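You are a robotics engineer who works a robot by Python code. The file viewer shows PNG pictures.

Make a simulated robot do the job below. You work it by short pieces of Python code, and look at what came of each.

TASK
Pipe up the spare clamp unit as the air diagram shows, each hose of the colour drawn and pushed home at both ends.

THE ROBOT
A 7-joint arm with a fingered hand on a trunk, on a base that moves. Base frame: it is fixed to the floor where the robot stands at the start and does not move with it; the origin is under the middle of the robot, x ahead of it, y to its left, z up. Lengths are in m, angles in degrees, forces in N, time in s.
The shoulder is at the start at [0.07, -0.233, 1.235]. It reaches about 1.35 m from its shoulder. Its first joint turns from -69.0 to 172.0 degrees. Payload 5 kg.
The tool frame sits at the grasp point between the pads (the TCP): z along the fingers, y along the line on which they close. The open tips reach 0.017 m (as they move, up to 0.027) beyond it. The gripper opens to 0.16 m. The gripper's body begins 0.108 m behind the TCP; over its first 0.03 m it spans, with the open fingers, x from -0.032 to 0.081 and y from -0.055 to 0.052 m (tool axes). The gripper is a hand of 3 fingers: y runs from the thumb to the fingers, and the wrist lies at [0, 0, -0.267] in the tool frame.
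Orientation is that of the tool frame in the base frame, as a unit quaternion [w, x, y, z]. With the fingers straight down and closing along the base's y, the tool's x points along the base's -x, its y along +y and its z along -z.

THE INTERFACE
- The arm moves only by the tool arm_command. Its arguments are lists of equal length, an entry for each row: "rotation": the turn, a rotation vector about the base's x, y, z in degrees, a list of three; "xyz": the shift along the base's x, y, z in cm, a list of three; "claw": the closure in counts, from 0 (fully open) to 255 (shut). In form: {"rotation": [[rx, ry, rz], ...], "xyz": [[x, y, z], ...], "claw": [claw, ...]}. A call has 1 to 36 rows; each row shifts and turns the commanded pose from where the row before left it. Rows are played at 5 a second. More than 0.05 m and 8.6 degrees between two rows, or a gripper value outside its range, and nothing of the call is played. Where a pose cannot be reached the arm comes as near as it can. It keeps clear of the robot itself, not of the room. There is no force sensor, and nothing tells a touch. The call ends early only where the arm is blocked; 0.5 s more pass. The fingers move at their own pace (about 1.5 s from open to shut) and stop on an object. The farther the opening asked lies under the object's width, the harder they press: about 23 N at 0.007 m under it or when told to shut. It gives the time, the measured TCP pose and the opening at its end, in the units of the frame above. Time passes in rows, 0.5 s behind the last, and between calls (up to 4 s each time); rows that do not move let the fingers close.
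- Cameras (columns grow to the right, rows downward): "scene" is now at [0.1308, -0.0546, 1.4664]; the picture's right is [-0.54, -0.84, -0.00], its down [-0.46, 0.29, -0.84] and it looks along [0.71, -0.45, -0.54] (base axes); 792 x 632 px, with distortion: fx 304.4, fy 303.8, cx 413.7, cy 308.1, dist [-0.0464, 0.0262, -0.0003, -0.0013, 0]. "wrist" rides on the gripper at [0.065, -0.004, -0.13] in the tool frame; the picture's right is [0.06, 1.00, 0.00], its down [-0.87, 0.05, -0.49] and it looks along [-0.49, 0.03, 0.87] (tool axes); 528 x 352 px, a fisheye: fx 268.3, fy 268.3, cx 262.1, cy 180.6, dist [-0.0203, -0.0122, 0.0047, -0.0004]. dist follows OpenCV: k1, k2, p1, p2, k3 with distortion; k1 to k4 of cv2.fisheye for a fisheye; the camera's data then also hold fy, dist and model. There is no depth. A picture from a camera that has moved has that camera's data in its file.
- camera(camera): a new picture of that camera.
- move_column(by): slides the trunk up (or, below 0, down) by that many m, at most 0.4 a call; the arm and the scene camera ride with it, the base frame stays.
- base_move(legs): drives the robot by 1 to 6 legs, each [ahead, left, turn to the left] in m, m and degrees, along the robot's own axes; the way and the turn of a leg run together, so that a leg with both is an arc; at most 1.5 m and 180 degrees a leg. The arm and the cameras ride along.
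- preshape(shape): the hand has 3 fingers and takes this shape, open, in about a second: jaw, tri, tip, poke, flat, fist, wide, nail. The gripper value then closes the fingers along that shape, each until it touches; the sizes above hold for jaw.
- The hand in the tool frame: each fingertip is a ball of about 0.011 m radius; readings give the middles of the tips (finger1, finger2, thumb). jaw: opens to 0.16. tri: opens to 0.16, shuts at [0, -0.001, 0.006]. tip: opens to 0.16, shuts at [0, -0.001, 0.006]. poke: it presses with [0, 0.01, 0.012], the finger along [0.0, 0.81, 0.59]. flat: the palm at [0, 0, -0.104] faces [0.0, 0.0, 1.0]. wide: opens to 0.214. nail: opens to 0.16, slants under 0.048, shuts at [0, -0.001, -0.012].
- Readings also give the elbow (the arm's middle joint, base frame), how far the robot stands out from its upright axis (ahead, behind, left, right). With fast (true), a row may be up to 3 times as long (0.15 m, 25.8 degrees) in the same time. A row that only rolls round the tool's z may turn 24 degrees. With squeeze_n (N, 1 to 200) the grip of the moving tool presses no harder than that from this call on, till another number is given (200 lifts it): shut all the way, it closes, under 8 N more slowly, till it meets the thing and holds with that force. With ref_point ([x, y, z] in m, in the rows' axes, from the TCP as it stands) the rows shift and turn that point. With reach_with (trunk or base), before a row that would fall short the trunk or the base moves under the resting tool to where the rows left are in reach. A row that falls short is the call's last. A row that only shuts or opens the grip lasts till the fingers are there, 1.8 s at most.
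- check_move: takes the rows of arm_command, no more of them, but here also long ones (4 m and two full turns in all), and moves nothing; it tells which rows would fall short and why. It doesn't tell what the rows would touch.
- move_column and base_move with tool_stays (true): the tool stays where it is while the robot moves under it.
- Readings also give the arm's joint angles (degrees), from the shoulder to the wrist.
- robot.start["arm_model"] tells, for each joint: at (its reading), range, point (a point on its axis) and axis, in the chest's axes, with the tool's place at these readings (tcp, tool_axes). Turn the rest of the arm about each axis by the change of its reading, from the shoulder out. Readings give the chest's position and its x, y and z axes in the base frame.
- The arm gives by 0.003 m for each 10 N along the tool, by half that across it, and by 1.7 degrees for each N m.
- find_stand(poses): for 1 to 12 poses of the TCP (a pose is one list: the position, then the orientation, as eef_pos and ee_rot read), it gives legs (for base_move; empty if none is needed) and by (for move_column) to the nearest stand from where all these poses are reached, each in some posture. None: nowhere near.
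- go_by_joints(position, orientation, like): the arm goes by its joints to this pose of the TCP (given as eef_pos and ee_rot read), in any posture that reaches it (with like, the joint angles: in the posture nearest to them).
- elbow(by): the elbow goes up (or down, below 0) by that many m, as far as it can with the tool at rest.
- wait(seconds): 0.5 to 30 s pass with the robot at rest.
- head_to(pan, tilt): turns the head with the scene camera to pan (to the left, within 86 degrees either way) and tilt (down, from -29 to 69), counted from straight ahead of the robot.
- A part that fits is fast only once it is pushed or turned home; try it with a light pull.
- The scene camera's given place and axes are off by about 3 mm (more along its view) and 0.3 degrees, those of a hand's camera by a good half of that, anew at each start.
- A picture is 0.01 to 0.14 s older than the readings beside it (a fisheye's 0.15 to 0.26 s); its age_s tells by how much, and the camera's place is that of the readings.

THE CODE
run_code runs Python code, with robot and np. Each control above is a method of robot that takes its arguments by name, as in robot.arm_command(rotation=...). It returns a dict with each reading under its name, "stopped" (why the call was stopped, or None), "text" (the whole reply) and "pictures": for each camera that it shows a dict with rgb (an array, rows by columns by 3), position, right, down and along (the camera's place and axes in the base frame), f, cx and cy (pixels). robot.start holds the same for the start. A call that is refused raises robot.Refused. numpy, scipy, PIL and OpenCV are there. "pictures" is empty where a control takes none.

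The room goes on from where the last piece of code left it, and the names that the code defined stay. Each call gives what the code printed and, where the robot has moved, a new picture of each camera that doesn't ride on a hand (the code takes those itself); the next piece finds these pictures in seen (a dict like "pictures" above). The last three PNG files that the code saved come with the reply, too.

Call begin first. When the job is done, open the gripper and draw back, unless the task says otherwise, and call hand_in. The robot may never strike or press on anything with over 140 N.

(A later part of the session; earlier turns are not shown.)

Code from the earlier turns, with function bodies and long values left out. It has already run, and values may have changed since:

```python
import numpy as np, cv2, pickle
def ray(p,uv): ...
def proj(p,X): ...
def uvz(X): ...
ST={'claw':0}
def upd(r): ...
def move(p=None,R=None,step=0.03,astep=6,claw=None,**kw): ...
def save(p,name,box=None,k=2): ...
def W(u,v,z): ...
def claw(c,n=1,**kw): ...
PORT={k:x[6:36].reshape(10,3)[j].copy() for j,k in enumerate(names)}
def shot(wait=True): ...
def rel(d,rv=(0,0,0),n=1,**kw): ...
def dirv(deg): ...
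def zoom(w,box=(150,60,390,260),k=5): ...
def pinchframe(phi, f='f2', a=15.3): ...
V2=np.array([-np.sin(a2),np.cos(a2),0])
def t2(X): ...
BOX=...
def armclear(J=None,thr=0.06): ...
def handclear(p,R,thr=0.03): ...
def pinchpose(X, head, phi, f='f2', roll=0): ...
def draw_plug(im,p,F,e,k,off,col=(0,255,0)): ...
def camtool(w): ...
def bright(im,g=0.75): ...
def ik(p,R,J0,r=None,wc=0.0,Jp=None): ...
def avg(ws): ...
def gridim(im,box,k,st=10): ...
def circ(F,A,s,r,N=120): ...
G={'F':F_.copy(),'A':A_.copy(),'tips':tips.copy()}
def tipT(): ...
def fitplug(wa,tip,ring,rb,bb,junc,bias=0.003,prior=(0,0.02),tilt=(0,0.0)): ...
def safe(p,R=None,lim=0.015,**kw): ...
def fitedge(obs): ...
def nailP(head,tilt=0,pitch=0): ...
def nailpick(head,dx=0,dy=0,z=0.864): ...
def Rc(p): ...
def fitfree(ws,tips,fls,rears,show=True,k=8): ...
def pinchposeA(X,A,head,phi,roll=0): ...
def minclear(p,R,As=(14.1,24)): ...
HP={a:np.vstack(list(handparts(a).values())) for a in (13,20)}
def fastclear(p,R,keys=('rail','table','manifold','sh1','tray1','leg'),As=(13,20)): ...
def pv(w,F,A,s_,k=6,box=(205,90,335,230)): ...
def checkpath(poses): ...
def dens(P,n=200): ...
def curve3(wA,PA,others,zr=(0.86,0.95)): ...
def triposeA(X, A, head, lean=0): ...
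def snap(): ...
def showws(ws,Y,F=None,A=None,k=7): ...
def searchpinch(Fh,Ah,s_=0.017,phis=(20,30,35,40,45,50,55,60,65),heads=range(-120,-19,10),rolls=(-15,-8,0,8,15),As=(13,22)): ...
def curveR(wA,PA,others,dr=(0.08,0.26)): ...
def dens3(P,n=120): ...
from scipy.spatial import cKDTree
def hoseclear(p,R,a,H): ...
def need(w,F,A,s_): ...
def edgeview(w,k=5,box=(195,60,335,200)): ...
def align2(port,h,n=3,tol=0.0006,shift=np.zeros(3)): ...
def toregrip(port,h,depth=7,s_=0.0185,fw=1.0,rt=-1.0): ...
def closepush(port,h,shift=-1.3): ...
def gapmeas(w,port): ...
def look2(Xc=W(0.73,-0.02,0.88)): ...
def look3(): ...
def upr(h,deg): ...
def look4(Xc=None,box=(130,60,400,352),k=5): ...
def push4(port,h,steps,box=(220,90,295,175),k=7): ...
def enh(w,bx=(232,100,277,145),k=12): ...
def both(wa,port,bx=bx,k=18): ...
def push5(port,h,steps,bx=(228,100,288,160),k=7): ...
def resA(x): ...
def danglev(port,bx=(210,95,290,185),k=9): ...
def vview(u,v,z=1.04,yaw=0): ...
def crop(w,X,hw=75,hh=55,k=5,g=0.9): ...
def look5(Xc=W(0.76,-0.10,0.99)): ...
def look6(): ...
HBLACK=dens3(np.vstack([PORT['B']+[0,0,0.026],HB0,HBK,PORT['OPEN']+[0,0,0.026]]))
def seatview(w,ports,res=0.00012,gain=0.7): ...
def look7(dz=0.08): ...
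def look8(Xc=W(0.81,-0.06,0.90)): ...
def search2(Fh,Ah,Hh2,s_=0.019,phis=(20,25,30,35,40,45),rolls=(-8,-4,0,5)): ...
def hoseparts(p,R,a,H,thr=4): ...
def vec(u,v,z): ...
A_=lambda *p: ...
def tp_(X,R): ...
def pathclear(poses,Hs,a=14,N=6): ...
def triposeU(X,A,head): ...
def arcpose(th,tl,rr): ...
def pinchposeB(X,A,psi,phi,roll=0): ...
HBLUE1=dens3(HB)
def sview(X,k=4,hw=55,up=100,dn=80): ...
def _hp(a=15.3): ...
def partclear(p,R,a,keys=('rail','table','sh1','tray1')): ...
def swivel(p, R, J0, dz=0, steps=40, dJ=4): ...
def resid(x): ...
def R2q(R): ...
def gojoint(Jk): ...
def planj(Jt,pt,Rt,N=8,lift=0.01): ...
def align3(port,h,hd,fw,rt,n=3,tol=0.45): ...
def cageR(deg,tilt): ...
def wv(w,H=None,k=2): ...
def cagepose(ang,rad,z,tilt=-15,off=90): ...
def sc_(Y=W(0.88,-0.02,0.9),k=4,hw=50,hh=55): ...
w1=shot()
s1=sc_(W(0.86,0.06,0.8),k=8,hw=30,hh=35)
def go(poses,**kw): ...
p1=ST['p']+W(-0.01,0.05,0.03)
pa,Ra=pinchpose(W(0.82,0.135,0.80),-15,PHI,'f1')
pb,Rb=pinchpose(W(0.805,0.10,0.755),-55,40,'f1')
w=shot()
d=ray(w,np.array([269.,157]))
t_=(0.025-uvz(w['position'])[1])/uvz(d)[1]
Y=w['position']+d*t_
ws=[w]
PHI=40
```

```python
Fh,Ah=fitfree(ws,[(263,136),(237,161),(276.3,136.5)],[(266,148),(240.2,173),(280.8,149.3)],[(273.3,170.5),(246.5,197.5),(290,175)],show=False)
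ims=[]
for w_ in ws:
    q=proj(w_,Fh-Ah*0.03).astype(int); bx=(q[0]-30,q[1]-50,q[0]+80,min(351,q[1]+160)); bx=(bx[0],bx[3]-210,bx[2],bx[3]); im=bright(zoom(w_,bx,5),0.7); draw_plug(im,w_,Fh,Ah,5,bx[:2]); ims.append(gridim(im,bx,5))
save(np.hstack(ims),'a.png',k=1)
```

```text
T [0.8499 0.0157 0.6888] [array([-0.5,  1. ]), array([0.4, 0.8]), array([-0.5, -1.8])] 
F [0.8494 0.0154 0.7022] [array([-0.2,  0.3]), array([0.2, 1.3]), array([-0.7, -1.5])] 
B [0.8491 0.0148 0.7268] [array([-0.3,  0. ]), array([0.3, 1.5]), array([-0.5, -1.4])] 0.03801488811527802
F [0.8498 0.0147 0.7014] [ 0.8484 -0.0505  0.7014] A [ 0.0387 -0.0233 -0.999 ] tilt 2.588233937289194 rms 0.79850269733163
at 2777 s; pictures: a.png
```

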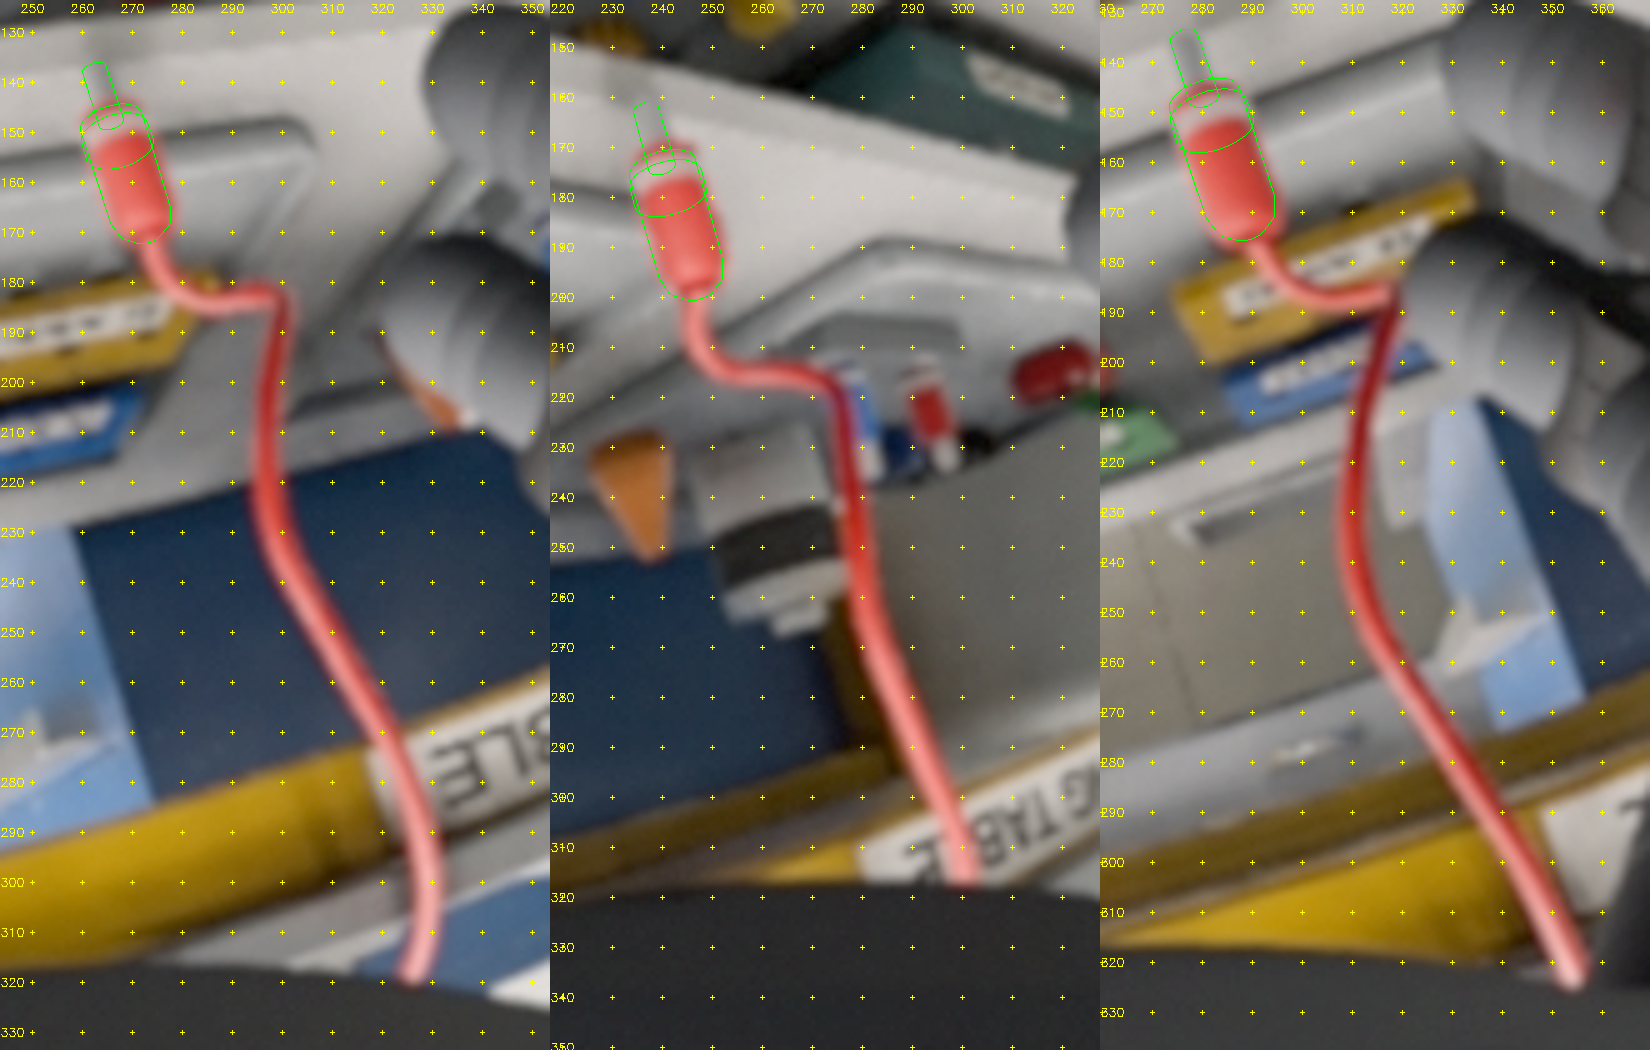

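```python
PA=[(273.3,171),(275.5,178),(280,182.5),(286,184),(293,183),(299,183),(300,188),(298,200),(297,215),(299,232),(306,246),(315,262),(324,279),(329,295),(328,312)]
PB=[(246.3,198),(246.5,207),(249,213.5),(255,215.5),(264,215.5),(272,217),(275.5,222),(277,235),(279,255),(282,270),(290,288),(297,304),(301,316)]
PC=[(290,175),(294,181.5),(299,186),(306,187.3),(313,186.5),(318,187),(316,195),(312,208),(310,225),(310.5,242),(316,257),(328,277),(342,299),(354,322)]
Hh=curveR(ws[0],PA,[(ws[1],np.array(PB,float)),(ws[2],np.array(PC,float))],dr=(0.1,0.3))
Hh2=dens3(Hh)
search2(Fh,Ah,Hh2,s_=0.018,phis=(20,25,28,32,36))
```

```text
(273.3, 171) [0.8496 0.0142 0.7271] 1.1
(275.5, 178) [0.851  0.0109 0.733 ] 0.6
(280, 182.5) [0.8544 0.0099 0.7378] 1.0
(286, 184) [0.8572 0.0149 0.7423] 0.4
(293, 183) [0.8605 0.0221 0.7455] 0.3
(299, 183) [0.8647 0.0249 0.7476] 1.0
(300, 188) [0.8619 0.0281 0.7538] 0.7
(298, 200) [0.8542 0.031  0.7652] 1.3
(297, 215) [0.8483 0.0316 0.7779] 1.0
(299, 232) [0.8456 0.0304 0.7918] 0.5
(306, 246) [0.8475 0.0305 0.8043] 1.0
(315, 262) [0.8506 0.0304 0.8188] 1.0
(324, 279) [0.8543 0.0289 0.8343] 1.1
(329, 295) [0.8564 0.0247 0.8486] 14.0
(328, 312) [0.855  0.0167 0.8631] 33.9
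20 [(0.8, 0.8, 13.3, -60.0, -8.0), (0.4, 0.4, 9.9, -60.0, -4.0), (0.2, 0.2, 6.4, -70.0, -8.0), (-0.6, -0.6, 6.7, -60.0, 0.0)]
25 [(7.7, 7.7, 15.4, -50.0, -8.0), (5.9, 8.5, 9.9, -40.0, -8.0), (5.4, 5.4, 18.7, -60.0, -8.0), (3.3, 3.3, 12.5, -70.0, -8.0)]
28 [(9.5, 9.5, 22.8, -60.0, -8.0), (9.2, 9.2, 15.7, -70.0, -8.0), (9.0, 9.0, 18.4, -50.0, -8.0), (7.5, 7.5, 14.3, -40.0, -8.0)]
32 [(8.6, 8.6, 13.4, -80.0, -8.0), (8.2, 8.2, 22.0, -60.0, -8.0), (8.2, 8.2, 19.2, -70.0, -8.0), (7.8, 7.8, 15.7, -70.0, -4.0)]
36 [(7.4, 7.9, 11.4, -90.0, -8.0), (7.3, 7.3, 16.1, -80.0, -8.0), (7.0, 7.0, 22.4, -70.0, -8.0), (7.0, 7.0, 21.2, -60.0, -8.0)]
at 2777 s; pictures: none, as the robot has not moved
```

```python
for phi in (24,28,32):
    for h in (-75,-60,-45,-30,-15,0,15,30,45):
        p_,R_=pinchpose(PORT['OUT']+[0,0,0.0175],h,phi,'f1',roll=6)
        Jx,er=ik(p_,R_,np.array([70,48,-80,105,-60,8,0.]),wc=1.0)
        print(phi,h,{k:v for k,v in handclear(p_,R_,0.015).items() if k!='air'},hoseclear(p_,R_,13,HBLUE1),hoseclear(p_,R_,22,HBLUE1),hoseclear(p_,R_,22,HBLACK),Jx.round(0),armclear(Jx,0.05))
```

```text
24 -75 {'clamp': (0.01, 'ttip'), 'plCLOSE': (0.005, 'tdj')} (np.float64(0.9), 'tdj') (np.float64(-0.2), 'tdj') (np.float64(24.6), 'tmj') [ 86.  37. -99. 102. -58. -18.  75.] {}
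24 -60 {'clamp': (0.011, 'ttip'), 'plCLOSE': (0.007, 'tdj')} (np.float64(1.3), 'tdj') (np.float64(1.5), 'tdj') (np.float64(23.2), 'tmj') [ 85.  39. -96.  99. -56. -12.  57.] {}
24 -45 {'clamp': (0.013, 'ttip'), 'plCLOSE': (0.006, 'tdj')} (np.float64(0.2), 'tdj') (np.float64(4.2), 'tdj') (np.float64(22.8), 'tmj') [ 85.  39. -96.  96. -56.  -3.  41.] {}
24 -30 {'plCLOSE': (0.011, 'tdj')} (np.float64(7.3), 'tdj') (np.float64(12.1), 'tdj') (np.float64(30.5), 'cam') [ 86.  37. -98.  92. -56.   6.  25.] {}
24 -15 {} (np.float64(13.7), 'tdj') (np.float64(19.1), 'f1tip') (np.float64(18.4), 'cam') [  88.   35. -102.   87.  -57.   15.   10.] {}
24 0 {} (np.float64(9.9), 'f1tip') (np.float64(13.6), 'f1tip') (np.float64(15.4), 'cam') [  91.   31. -106.   82.  -59.   23.   -5.] {}
24 15 {} (np.float64(6.2), 'f1tip') (np.float64(7.8), 'f1tip') (np.float64(25.9), 'cam') [  94.   27. -112.   76.  -62.   31.  -21.] {}
24 30 {} (np.float64(3.0), 'f1tip') (np.float64(1.8), 'f1tip') (np.float64(50.6), 'cam') [  97.   21. -119.   71.  -63.   39.  -37.] {}
24 45 {} (np.float64(-0.0), 'f1dj') (np.float64(-1.2), 'f1tip') (np.float64(67.7), 'f1prox') [  99.   15. -126.   66.  -66.   46.  -53.] {}
28 -75 {'clamp': (0.01, 'ttip'), 'plCLOSE': (0.005, 'tdj')} (np.float64(1.4), 'tdj') (np.float64(-1.1), 'tdj') (np.float64(24.7), 'tmj') [ 83.  39. -96. 104. -57. -24.  73.] {}
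28 -60 {'clamp': (0.011, 'ttip'), 'plCLOSE': (0.006, 'tdj')} (np.float64(1.3), 'tdj') (np.float64(1.9), 'tdj') (np.float64(21.7), 'tmj') [ 81.  41. -92. 102. -55. -16.  55.] {}
28 -45 {'clamp': (0.013, 'ttip'), 'plCLOSE': (0.005, 'tdj')} (np.float64(-0.6), 'tdj') (np.float64(3.5), 'tdj') (np.float64(20.3), 'tmj') [ 81.  41. -92.  98. -54.  -6.  38.] {}
28 -30 {'clamp': (0.015, 'tdj'), 'plCLOSE': (0.01, 'tdj')} (np.float64(6.2), 'tdj') (np.float64(11.9), 'tdj') (np.float64(22.6), 'cam') [ 83.  40. -94.  93. -54.   4.  23.] {}
28 -15 {'clamp': (0.015, 'tdj')} (np.float64(12.9), 'tdj') (np.float64(19.0), 'f1tip') (np.float64(10.6), 'cam') [ 86.  37. -98.  88. -56.  14.   8.] {}
28 0 {} (np.float64(9.9), 'f1tip') (np.float64(13.4), 'f1tip') (np.float64(7.5), 'cam') [  89.   33. -104.   82.  -58.   24.   -7.] {}
28 15 {} (np.float64(6.3), 'f1tip') (np.float64(7.7), 'f1tip') (np.float64(20.2), 'cam') [  93.   28. -111.   76.  -60.   34.  -22.] {}
28 30 {} (np.float64(3.2), 'f1tip') (np.float64(1.7), 'f1tip') (np.float64(48.7), 'cam') [  96.   22. -118.   69.  -63.   43.  -38.] {}
28 45 {} (np.float64(-1.2), 'f1dj') (np.float64(-1.5), 'f1tip') (np.float64(63.7), 'f1prox') [  98.   15. -127.   64.  -65.   51.  -55.] {}
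32 -75 {'clamp': (0.01, 'ttip'), 'plCLOSE': (0.005, 'tdj')} (np.float64(1.4), 'tdj') (np.float64(-1.2), 'tdj') (np.float64(25.2), 'tmj') [ 79.  40. -92. 106. -55. -29.  71.] {}
32 -60 {'clamp': (0.011, 'ttip'), 'plCLOSE': (0.005, 'tdj')} (np.float64(0.7), 'tdj') (np.float64(1.5), 'tdj') (np.float64(21.0), 'tmj') [ 77.  43. -88. 104. -53. -20.  52.] {}
32 -45 {'clamp': (0.013, 'ttip'), 'plCLOSE': (0.005, 'tdj')} (np.float64(-1.1), 'tdj') (np.float64(3.1), 'tdj') (np.float64(18.7), 'tmj') [ 77.  43. -88. 100. -52.  -9.  36.] {}
32 -30 {'clamp': (0.013, 'tdj'), 'plCLOSE': (0.008, 'tdj')} (np.float64(5.4), 'tdj') (np.float64(11.9), 'tdj') (np.float64(16.0), 'cam') [ 79.  42. -90.  95. -52.   3.  21.] {}
32 -15 {'clamp': (0.013, 'tdj')} (np.float64(12.3), 'tdj') (np.float64(18.9), 'tdj') (np.float64(4.1), 'cam') [ 83.  39. -95.  89. -54.  14.   7.] {}
32 0 {'clamp': (0.015, 'tdj')} (np.float64(9.9), 'f1tip') (np.float64(13.3), 'f1tip') (np.float64(1.1), 'cam') [  87.   35. -101.   82.  -56.   25.   -8.] {}
32 15 {} (np.float64(6.3), 'f1tip') (np.float64(7.5), 'f1tip') (np.float64(17.8), 'cam') [  91.   29. -109.   75.  -59.   36.  -23.] {}
32 30 {} (np.float64(3.1), 'f1tip') (np.float64(1.7), 'f1tip') (np.float64(47.8), 'cam') [  95.   22. -118.   68.  -62.   46.  -40.] {}
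32 45 {} (np.float64(-0.6), 'f1dj') (np.float64(-1.5), 'f1tip') (np.float64(59.8), 'f1prox') [  97.   14. -129.   61.  -65.   56.  -57.] {}
at 2777 s; pictures: none, as the robot has not moved
```

```python
PHI=28; c,e,l,n=pinchframe(PHI,'f1')
pP,RP=pinchposeA(Fh-Ah*0.018,Ah,-60,PHI,-5)
back=-dirv(-65)
poses=[(pP+back*0.055,RP),(pP+back*0.028,RP),(pP,RP)]
print(pathclear(poses,[Hh2],a=25),[partclear(p_,R_,25) for p_,R_ in poses],checkpath(poses))
claw(203); go(poses[:2],step=0.012,astep=5)
w=shot(); save(pv(w,Fh,Ah,0.018,k=6,box=(205,80,335,230)),'a.png',k=1)
```

```text
[(np.float64(13.5), 'f2dj'), (np.float64(-1.2), 'f2tip'), (np.float64(-1.4), 'f2tip')] [{}, {}, {}] every row is in reach
claw 203 w 0.0326 [[0.0155, 0.0269, 0.0064], [-0.0152, 0.0258, 0.0061], [0.0006, -0.0276, 0.0051]]
at [ 0.7906 -0.2447  0.7278] err mm [0.3 1.2 0.1] deg 0.4 w 0.0335 J [44.5, 49.6, -86.9, 124.1, -36.0, -56.6, 34.3]
at [ 0.7908 -0.2743  0.7259] err mm [-1.2 -1.5 -1.8] deg 0.4 w 0.0335 J [45.8, 47.2, -85.6, 121.5, -40.0, -55.9, 36.9]
need (tool x,y,z) [-21.6   8.7  12.3]
at 2782 s; pictures: scene, a.png
```

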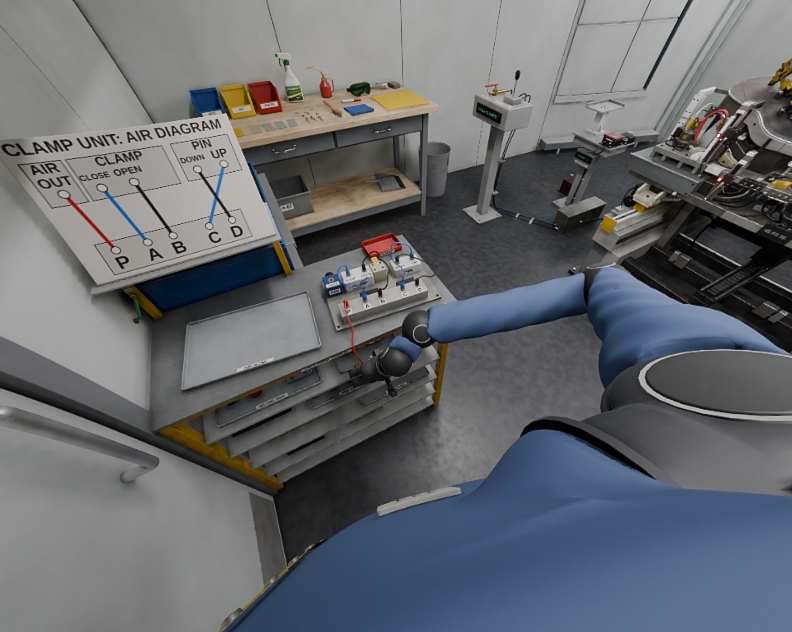

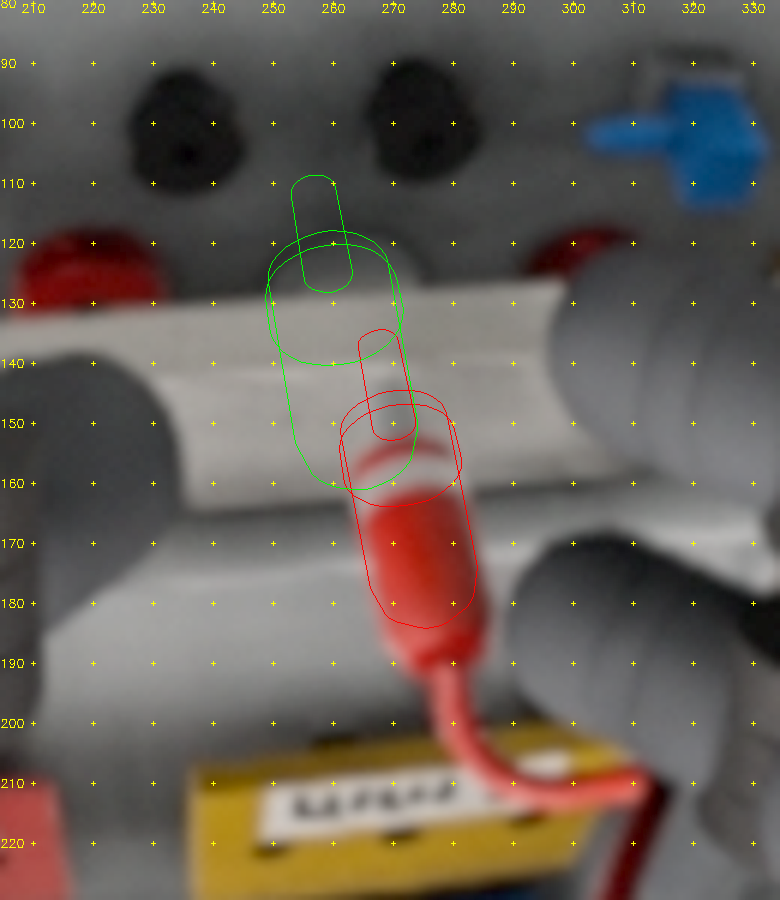

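```python
move(pP+back*0.055,RP,step=0.01); w=shot(); save(pv(w,Fh,Ah,0.018,k=5,box=(205,100,345,250)),'a.png',k=1)
ss=np.linspace(-0.013,0.026,14); PL=np.vstack([circ(Fh,Ah,-0 if False else s*1e3,r_,12) for s,r_ in zip(ss,[2.4 if s<0 else 4.5 for s in ss])])
TH=cKDTree(np.vstack([Hh2,PL])); out=[]
for a in (25,32):
    for rt in (-10,-5,0,5,10,15):
        for up in (-20,-15,-10,-5,0):
            m=pP+back*0.03+dirv(25)*rt/1e3+[0,0,up/1e3]; s0=m+back*0.03; m2=pP+back*0.012+(dirv(25)*rt/1e3+[0,0,up/1e3])*0.7
            pts_=np.vstack([np.linspace(s0,m,6),np.linspace(m,m2,5),np.linspace(m2,pP,5)])
            cl=min(TH.query(p_+HP[a]@RP.T)[0].min()*1e3-2 for p_ in pts_); oc=min(fastclear(p_,RP,('rail','table','sh1','tray1'),(a,)) for p_ in pts_[::3])
            out.append((round(cl,1),round(oc,1),a,rt,up))
print([tuple(map(float,o)) for o in sorted(out)[::-1][:8]])
```

```text
at [ 0.7906 -0.2442  0.7282] err mm [0.3 1.7 0.5] deg 0.4 w 0.0335 J [44.2, 49.1, -86.1, 124.2, -38.0, -57.7, 36.0]
need (tool x,y,z) [-44.5  17.2  28.1]
[(6.2, 19.5, 32.0, 15.0, 0.0), (6.2, 19.5, 32.0, 15.0, -5.0), (6.2, 19.5, 32.0, 15.0, -10.0), (6.2, 19.5, 32.0, 15.0, -15.0), (6.2, 19.5, 32.0, 10.0, -5.0), (6.2, 19.5, 32.0, 10.0, -10.0), (6.2, 19.5, 32.0, 5.0, -5.0), (6.2, 19.5, 32.0, 5.0, -10.0)]
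at 2784 s; pictures: scene, a.png
```

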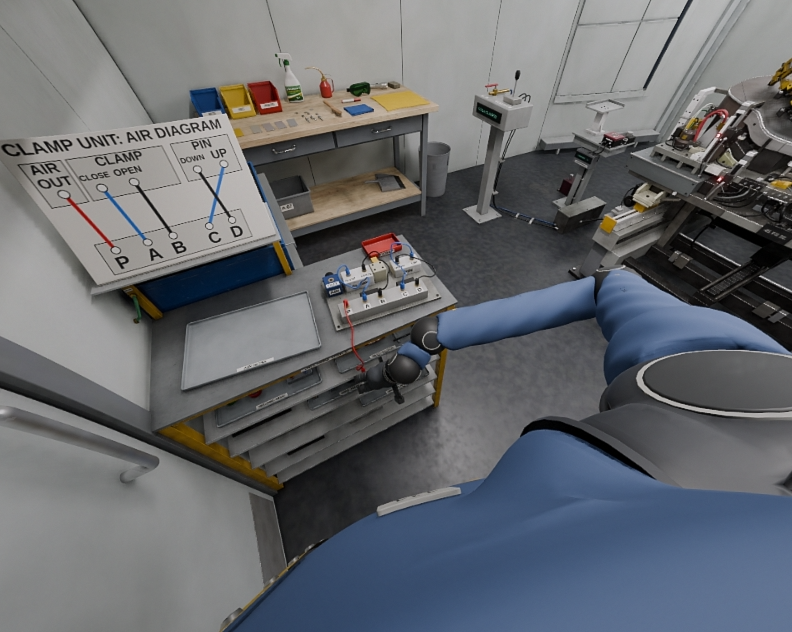

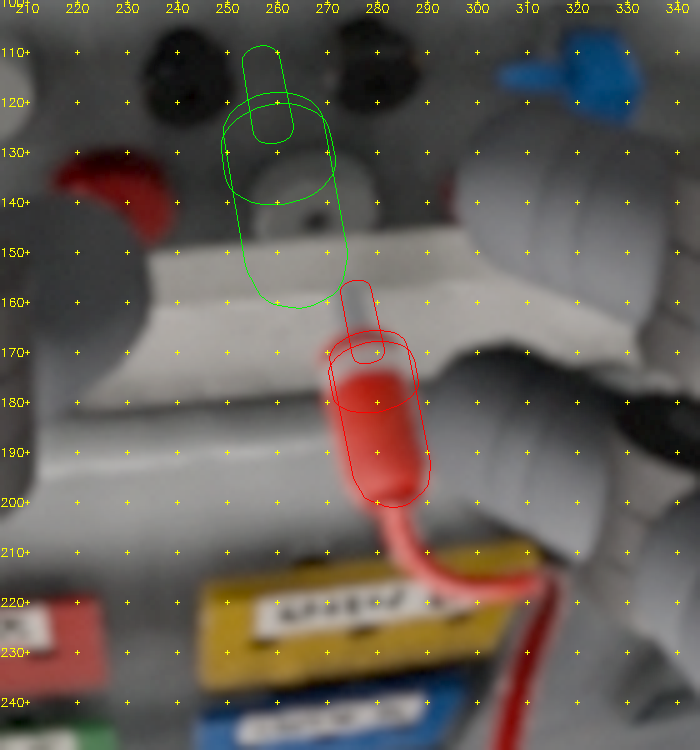

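```python
claw(184); off=dirv(25)*0.010+np.array([0,0,-0.008])
move(pP+back*0.055+off,RP,step=0.01); move(pP+back*0.03+off,RP,step=0.008); move(pP+back*0.012+off*0.7,RP,step=0.006)
w=shot(); a=pv(w,Fh,Ah,0.018,k=6,box=(205,80,335,230))
d=need(w,Fh,Ah,0.018); rel(d*0.75,n=3); w=shot(); b=pv(w,Fh,Ah,0.018,k=6,box=(205,80,335,230)); save(np.hstack([a,b]),'a.png',k=1); wpre=w
```

```text
claw 184 w 0.0454 [[0.0153, 0.033, 0.0063], [-0.0147, 0.032, 0.0064], [0.001, -0.0337, 0.0054]]
at [ 0.801  -0.2475  0.7195] err mm [ 0.7 -2.2 -0.2] deg 0.3 w 0.0455 J [43.4, 48.4, -86.5, 123.5, -35.5, -57.9, 33.6]
at [ 0.8018 -0.2683  0.7207] err mm [-0.   1.9  1. ] deg 0.3 w 0.0455 J [44.3, 46.8, -85.4, 121.5, -38.1, -56.7, 35.3]
at [ 0.7993 -0.2881  0.7227] err mm [-0.6  0.3  0.6] deg 0.4 w 0.0455 J [45.9, 45.2, -85.0, 119.8, -41.6, -55.9, 38.4]
need (tool x,y,z) [-13.6  -1.9   0.4]
need (tool x,y,z) [-4.3  0.8 -0.2]
at 2790 s; pictures: scene, a.png
```

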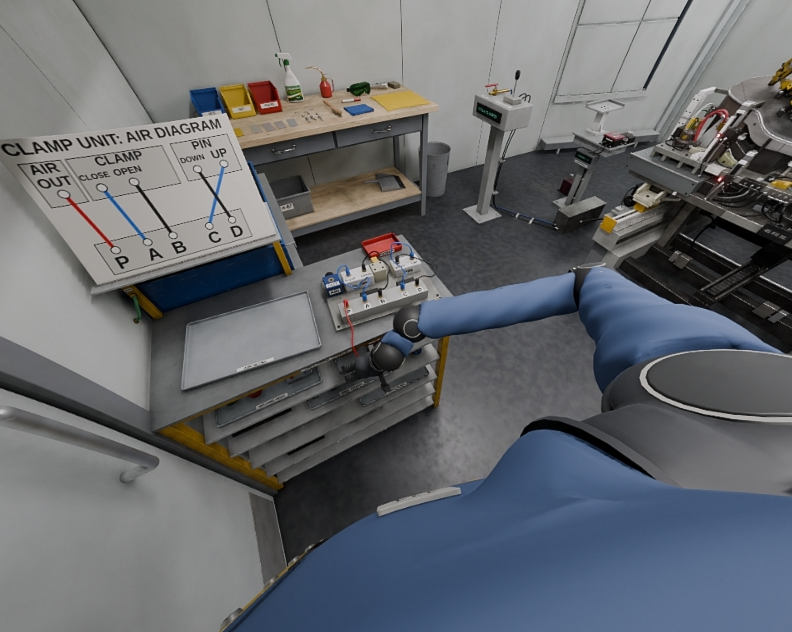

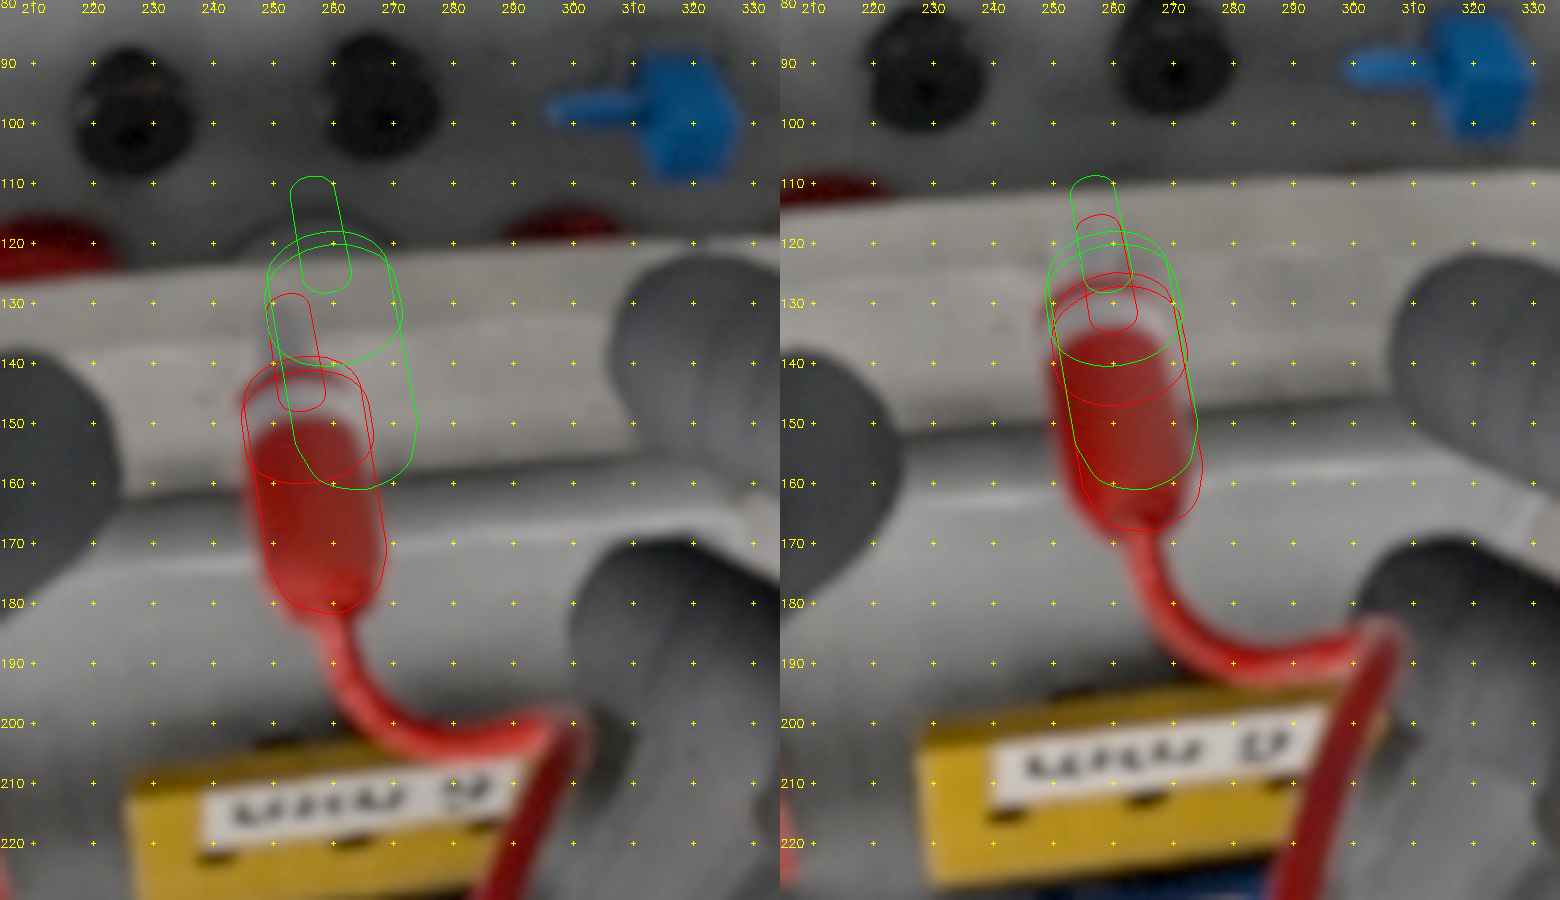

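```python
tp,tR=camtool(w); Fh=Fh-tR[:,1]*0.0007-tR[:,0]*0.0004
d=need(w,Fh,Ah,0.018); rel(d,n=2); w=shot(); d=need(w,Fh,Ah,0.018); print(d*1e3)
if np.linalg.norm(d)>0.0012: rel(d*0.8,n=1)
ims=[]
claw(205); w=shot(); ims.append(pv(w,Fh,Ah,0.018,k=4,box=(205,90,335,240)))
claw(218); w=shot(); ims.append(pv(w,Fh,Ah,0.018,k=4,box=(205,90,335,240)))
claw(228,squeeze_n=4); w=shot(); ims.append(pv(w,Fh,Ah,0.018,k=4,box=(205,90,335,240)))
save(np.hstack(ims),'a.png',k=1)
```

```text
[-0.9768 -0.5406 -1.6863]
claw 205 w 0.0311 [[0.0146, 0.0276, 0.0074], [-0.0155, 0.0262, 0.0055], [0.0002, -0.0281, 0.0052]]
need (tool x,y,z) [ 1.3  0.5 -0.9]
claw 218 w 0.024 [[0.0142, 0.0214, 0.006], [-0.014, 0.0221, 0.0055], [0.0, -0.0241, 0.0046]]
need (tool x,y,z) [ 1.3  0.5 -0.9]
claw 228 w 0.0191 [[0.015, 0.0178, 0.006], [-0.015, 0.0183, 0.0066], [0.0006, -0.0207, 0.0037]]
need (tool x,y,z) [ 1.3  0.5 -0.9]
at 2797 s; pictures: scene, a.png
```

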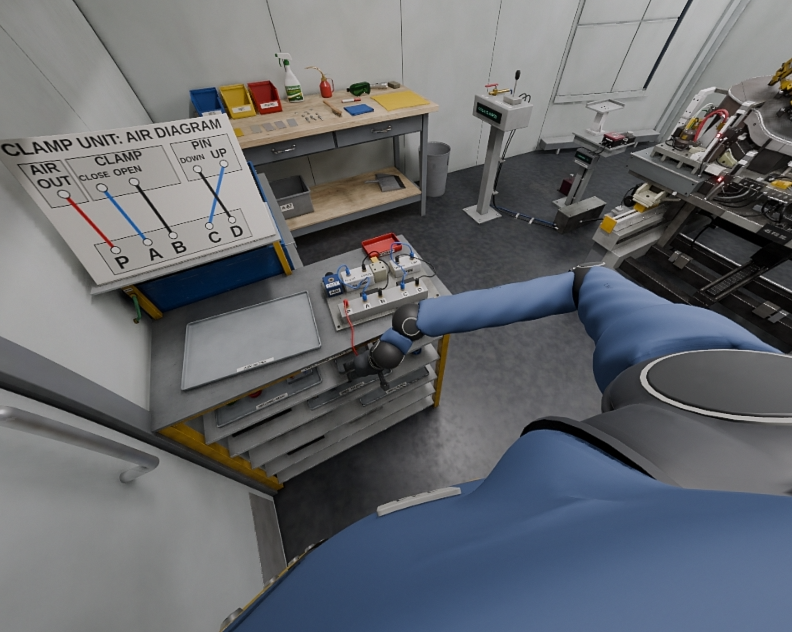

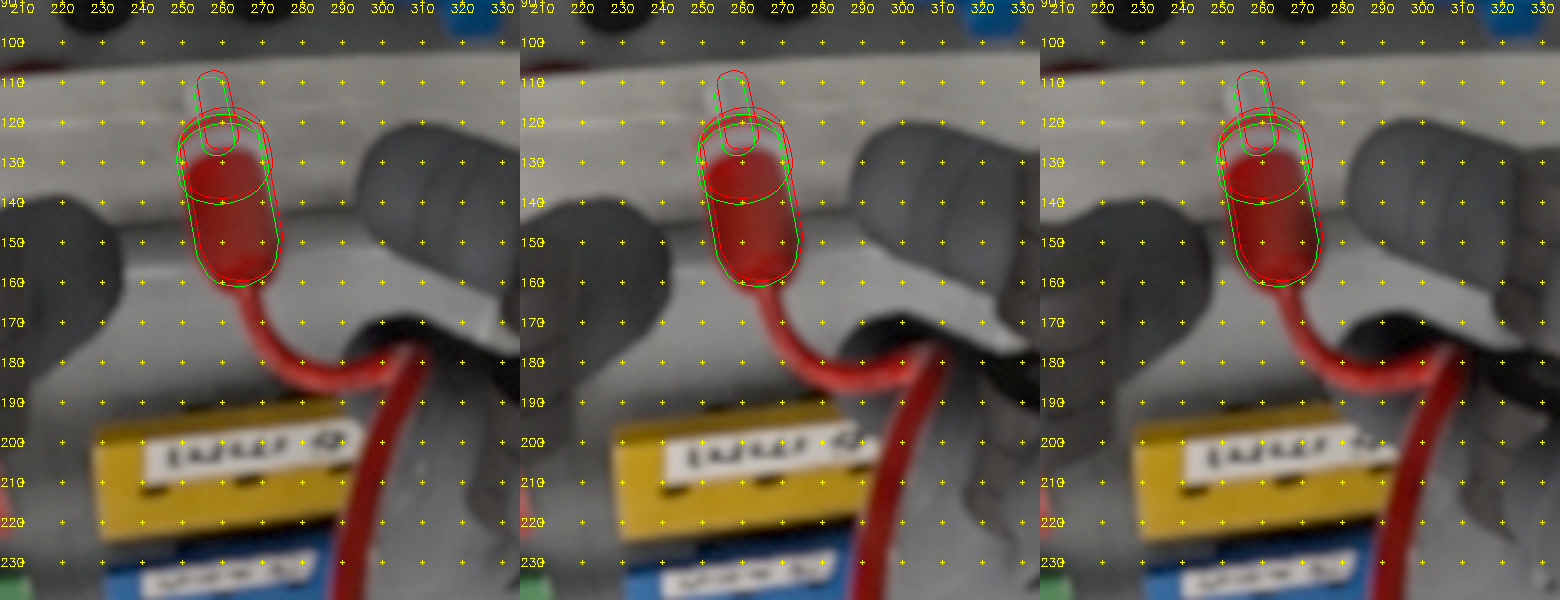

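```python
ims=[]
for sq in (4,7,11):
    claw(255,n=2,squeeze_n=sq); w=shot(); ims.append(pv(w,Fh,Ah,0.018,k=4,box=(205,90,335,240)))
save(np.hstack(ims),'a.png',k=1); save(w['rgb'],'b.png',k=2)
```

```text
claw 255 w 0.0028 [[0.0145, 0.0118, 0.0068], [-0.0155, 0.0049, 0.0065], [0.0001, -0.0171, 0.0046]]
need (tool x,y,z) [ 1.4  0.5 -0.9]
claw 255 w 0.0012 [[0.0145, 0.0118, 0.0068], [-0.0147, 0.0024, 0.0051], [0.0, -0.0138, 0.0033]]
need (tool x,y,z) [ 1.3  0.5 -0.9]
claw 255 w 0.0013 [[0.0145, 0.0118, 0.0068], [-0.0152, -0.0004, 0.0049], [0.0, -0.0138, 0.0033]]
need (tool x,y,z) [ 1.3  0.5 -0.9]
at 2801 s; pictures: scene, a.png, b.png
```

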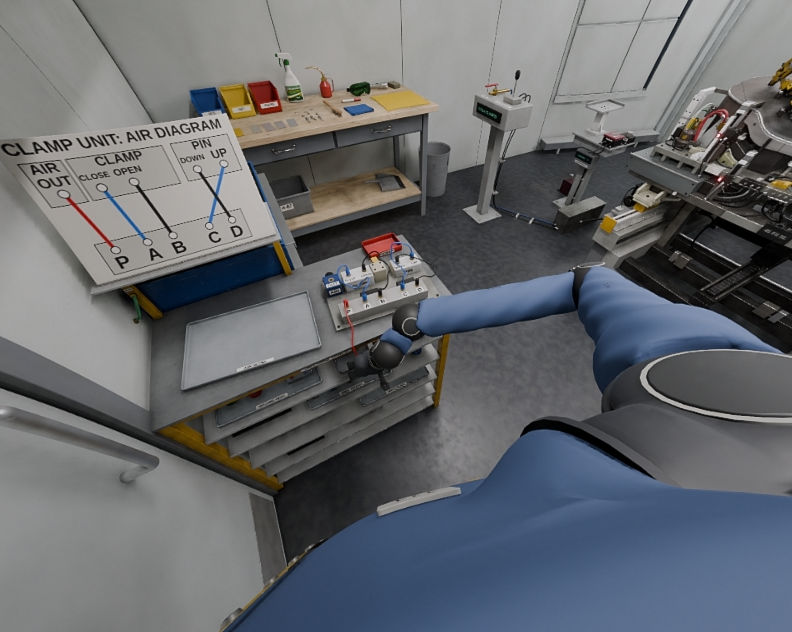

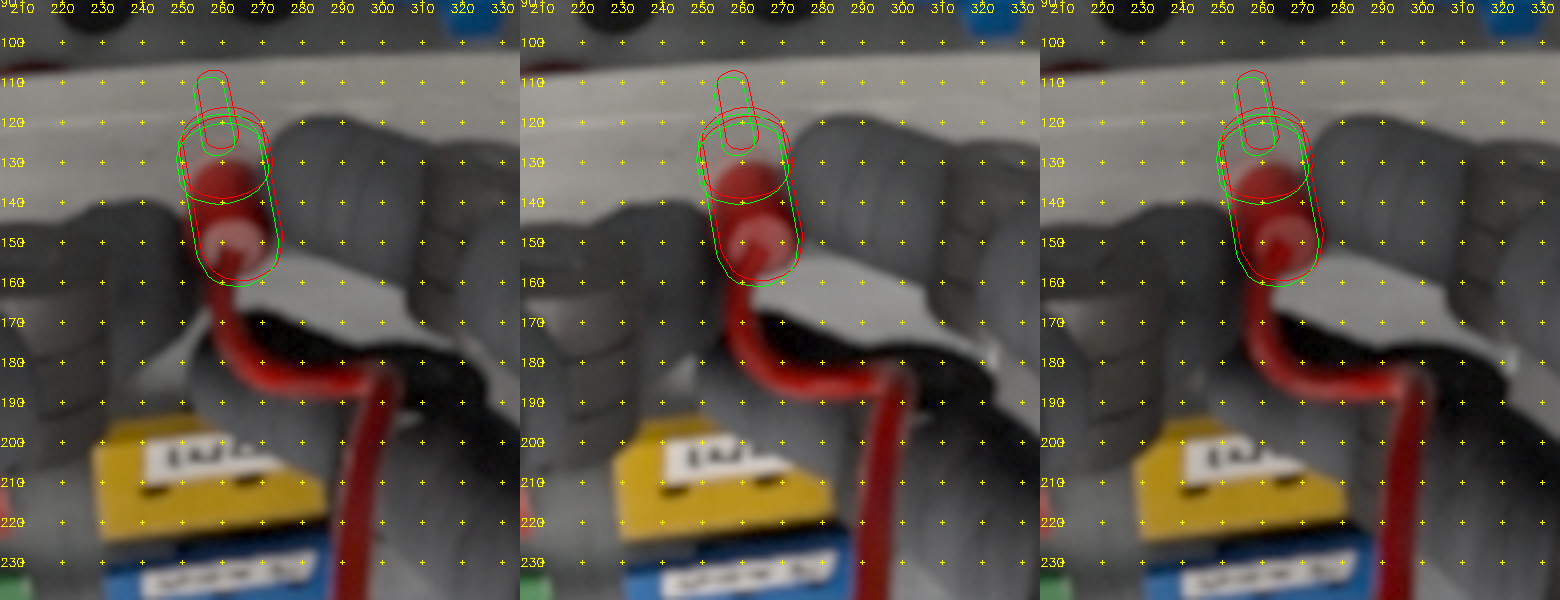

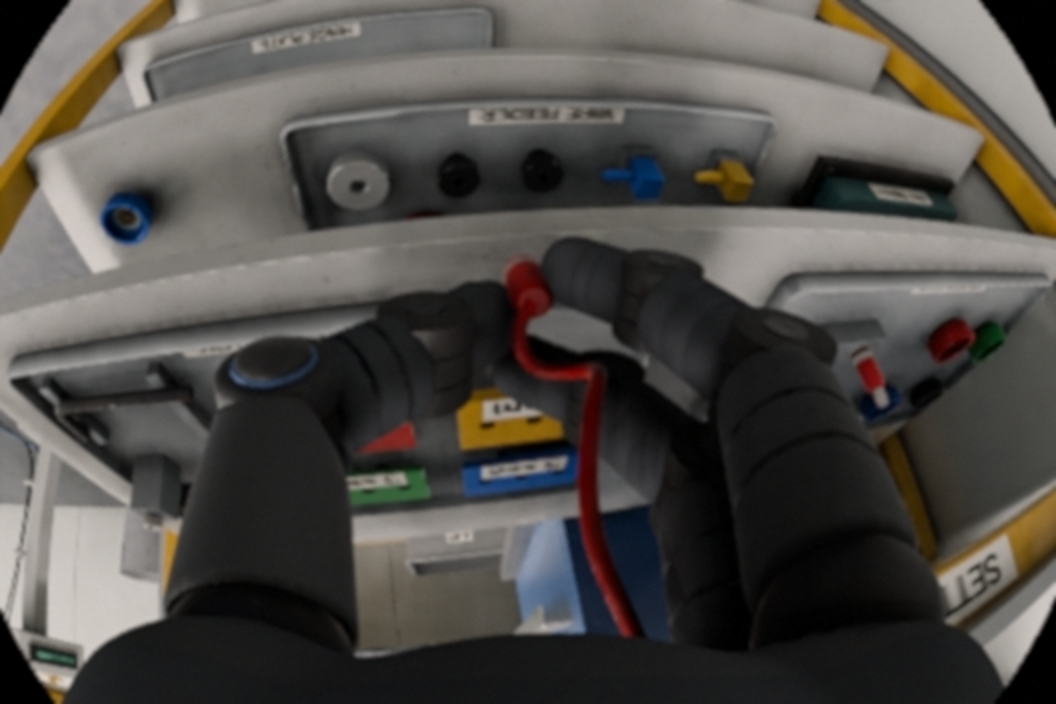

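```python
rel(V2*0.02+np.array([0,0,0.008]),n=3); claw(255,n=2,squeeze_n=15); rel(V2*0.02+np.array([0,0,0.02]),n=3)
wa=avg([shot() for i in range(4)]); box=(235,100,295,175); save(gridim(bright(zoom(wa,box,12),0.6),box,12),'a.png',k=1); save(wa['rgb'].astype(np.uint8),'b.png',k=2); print(wa['tips'])
```

```text
claw 255 w 0.0001 [[0.0146, 0.0131, 0.0075], [-0.0141, -0.0025, 0.0027], [-0.0005, -0.0132, 0.004]]
[[ 0.0146  0.0131  0.0075]
 [-0.015  -0.004   0.0031]
 [ 0.0005 -0.0114  0.0037]]
at 2809 s; pictures: scene, a.png, b.png
```

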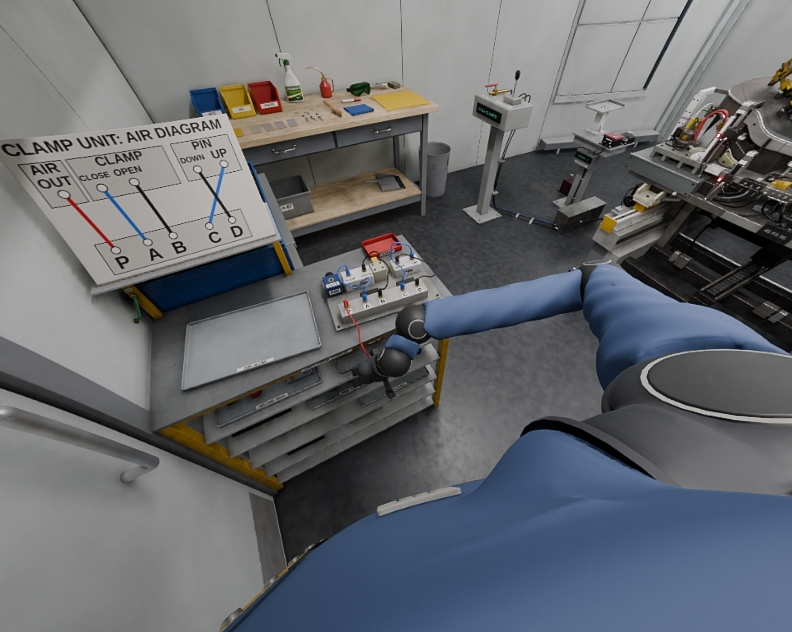

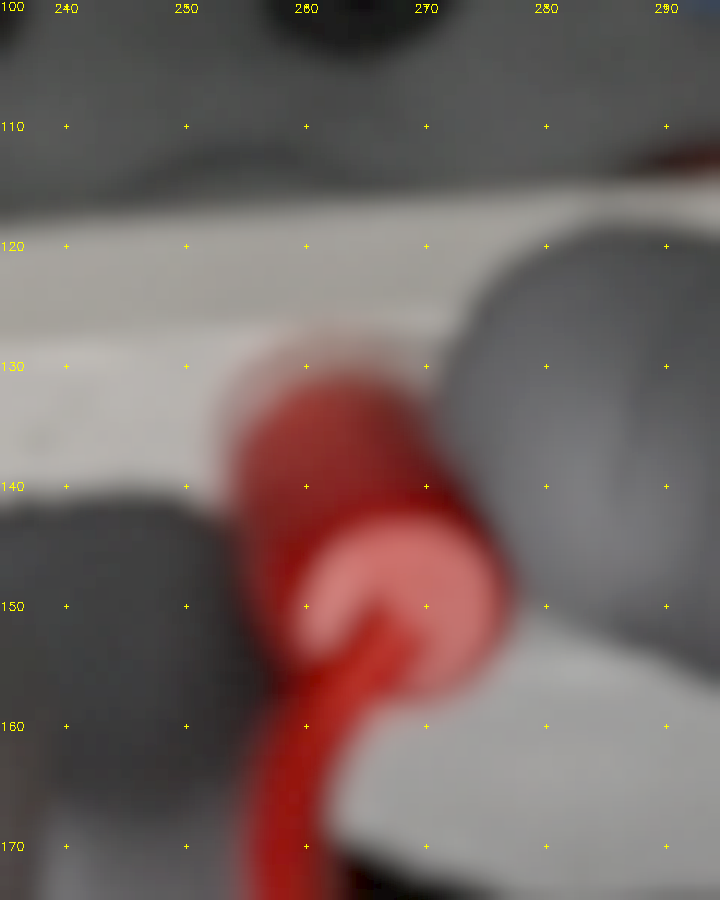

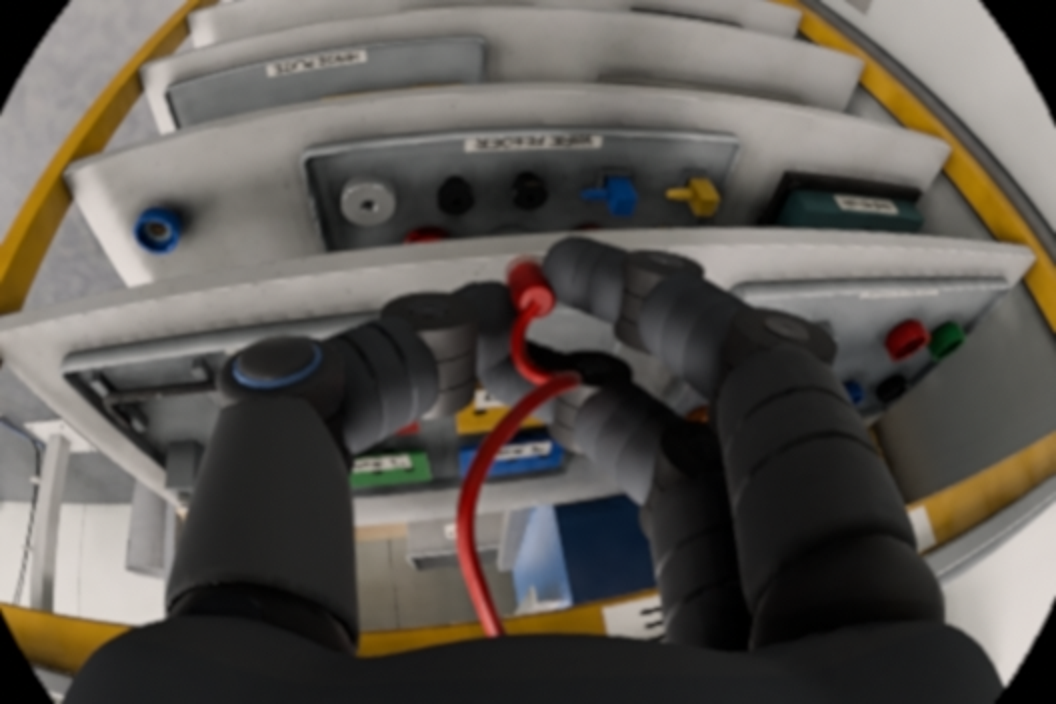

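```python
fitplug(wa,np.zeros((0,2)),A_((253,134),(255,130),(259,127.3),(263,126.7),(267,128)),np.zeros((0,2)),A_((254,138),(256,133.7),(260,131.3),(264,130.8),(268,133)),np.array([268,150.]),bias=0,prior=(0,2.0))
print('lean',np.degrees(np.arccos(G['A'][2])))
tp,tR=camtool(wa); im=bright(zoom(wa,box,10),0.6); draw_plug(im,wa,tp+tR@G['F'],tR@G['A'],10,box[:2]); save(gridim(im,box,10),'a.png',k=1)
print(uvz(tR@G['A']),BOX['table'][1:],BOX['rail'][1:],t2(W(0.8,0.005,0.86)),t2(W(0.9,0.011,0.86)))
```

```text
de,dl,s,tilt_l,tilt_e [  0.03   0.26  20.93 -27.41  -6.45] rms 0.38 F [ 0.0065 -0.0015  0.0264] A [-0.0554 -0.1259  0.9905]
lean 7.904482375736468
[ 0.0929 -0.5069 -0.8569] ([0.497, -0.47, 0.85], [1.4, -0.057, 0.862]) ([0.51, -0.098, 0.815], [1.4, -0.065, 0.85]) [ 0.798  -0.0564  0.86  ] [ 0.8982 -0.0581  0.86  ]
at 2809 s; pictures: a.png
```

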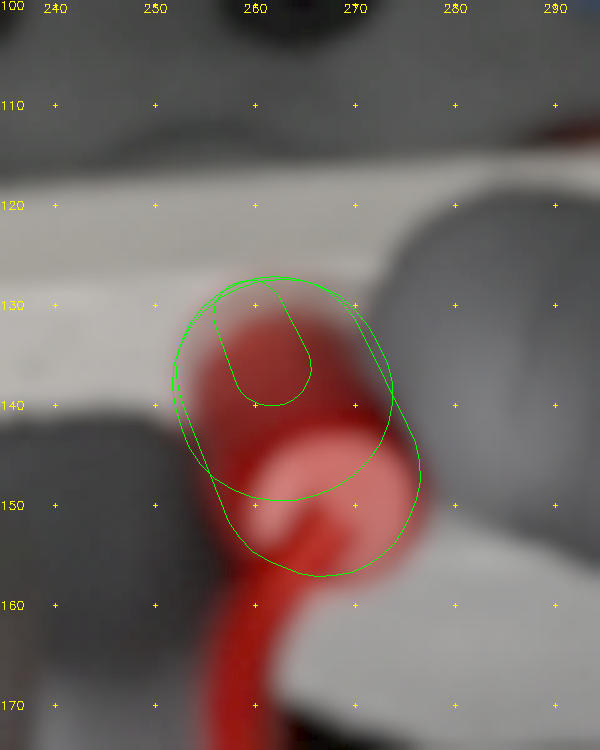

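```python
r=upd(robot.move_column(by=0.11,tool_stays=True)); print(r['joint angles'],r['trunk travel left (down, up)'])
HP_=-66
_,Rpv=pinchpose(np.zeros(3),HP_,28,'f1',roll=5)
def edgept(u,dv,z):
    X=W(u,0,z); return X+V2*(-0.057-t2(X)[1]+dv)
print(uvz(Rpv@G['A']))
wpts=[edgept(0.825,0.06,0.80),edgept(0.79,0.035,0.865),edgept(0.785,0.012,0.857)]
poses=[(X-Rpv@tipT(),Rpv) for X in wpts]; print(checkpath(poses),[handclear(p_,R_,0.02) for p_,R_ in poses])
go(poses[:1],step=0.015,astep=4); r=upd(robot.elbow(by=0.15)); print(r['joint angles'])
go(poses[1:2],step=0.012,astep=4)
w=shot(); save(w['rgb'],'b.png',k=2)
```

```text
[41.2, 45.3, -90.5, 115.0, -22.6, -55.4, 23.2] [-0.883, 0.057]
[ 0.1541 -0.4322 -0.8885]
every row is in reach [{}, {}, {'table': (0.017, 'tnail')}]
at [ 0.7824 -0.2268  0.836 ] err mm [ 0.  -0.2 -1.5] deg 0.1 w 0.0001 J [43.1, 52.3, -84.4, 124.4, -37.7, -49.8, 43.1]
[77.0, 44.6, -129.0, 124.9, -18.1, -46.7, 55.5]
at [ 0.7415 -0.2396  0.9043] err mm [-0.2  0.6  1.8] deg 0.1 w 0.0001 J [83.2, 50.8, -124.9, 129.1, -28.4, -41.8, 59.9]
at 2825 s; pictures: scene, b.png
```

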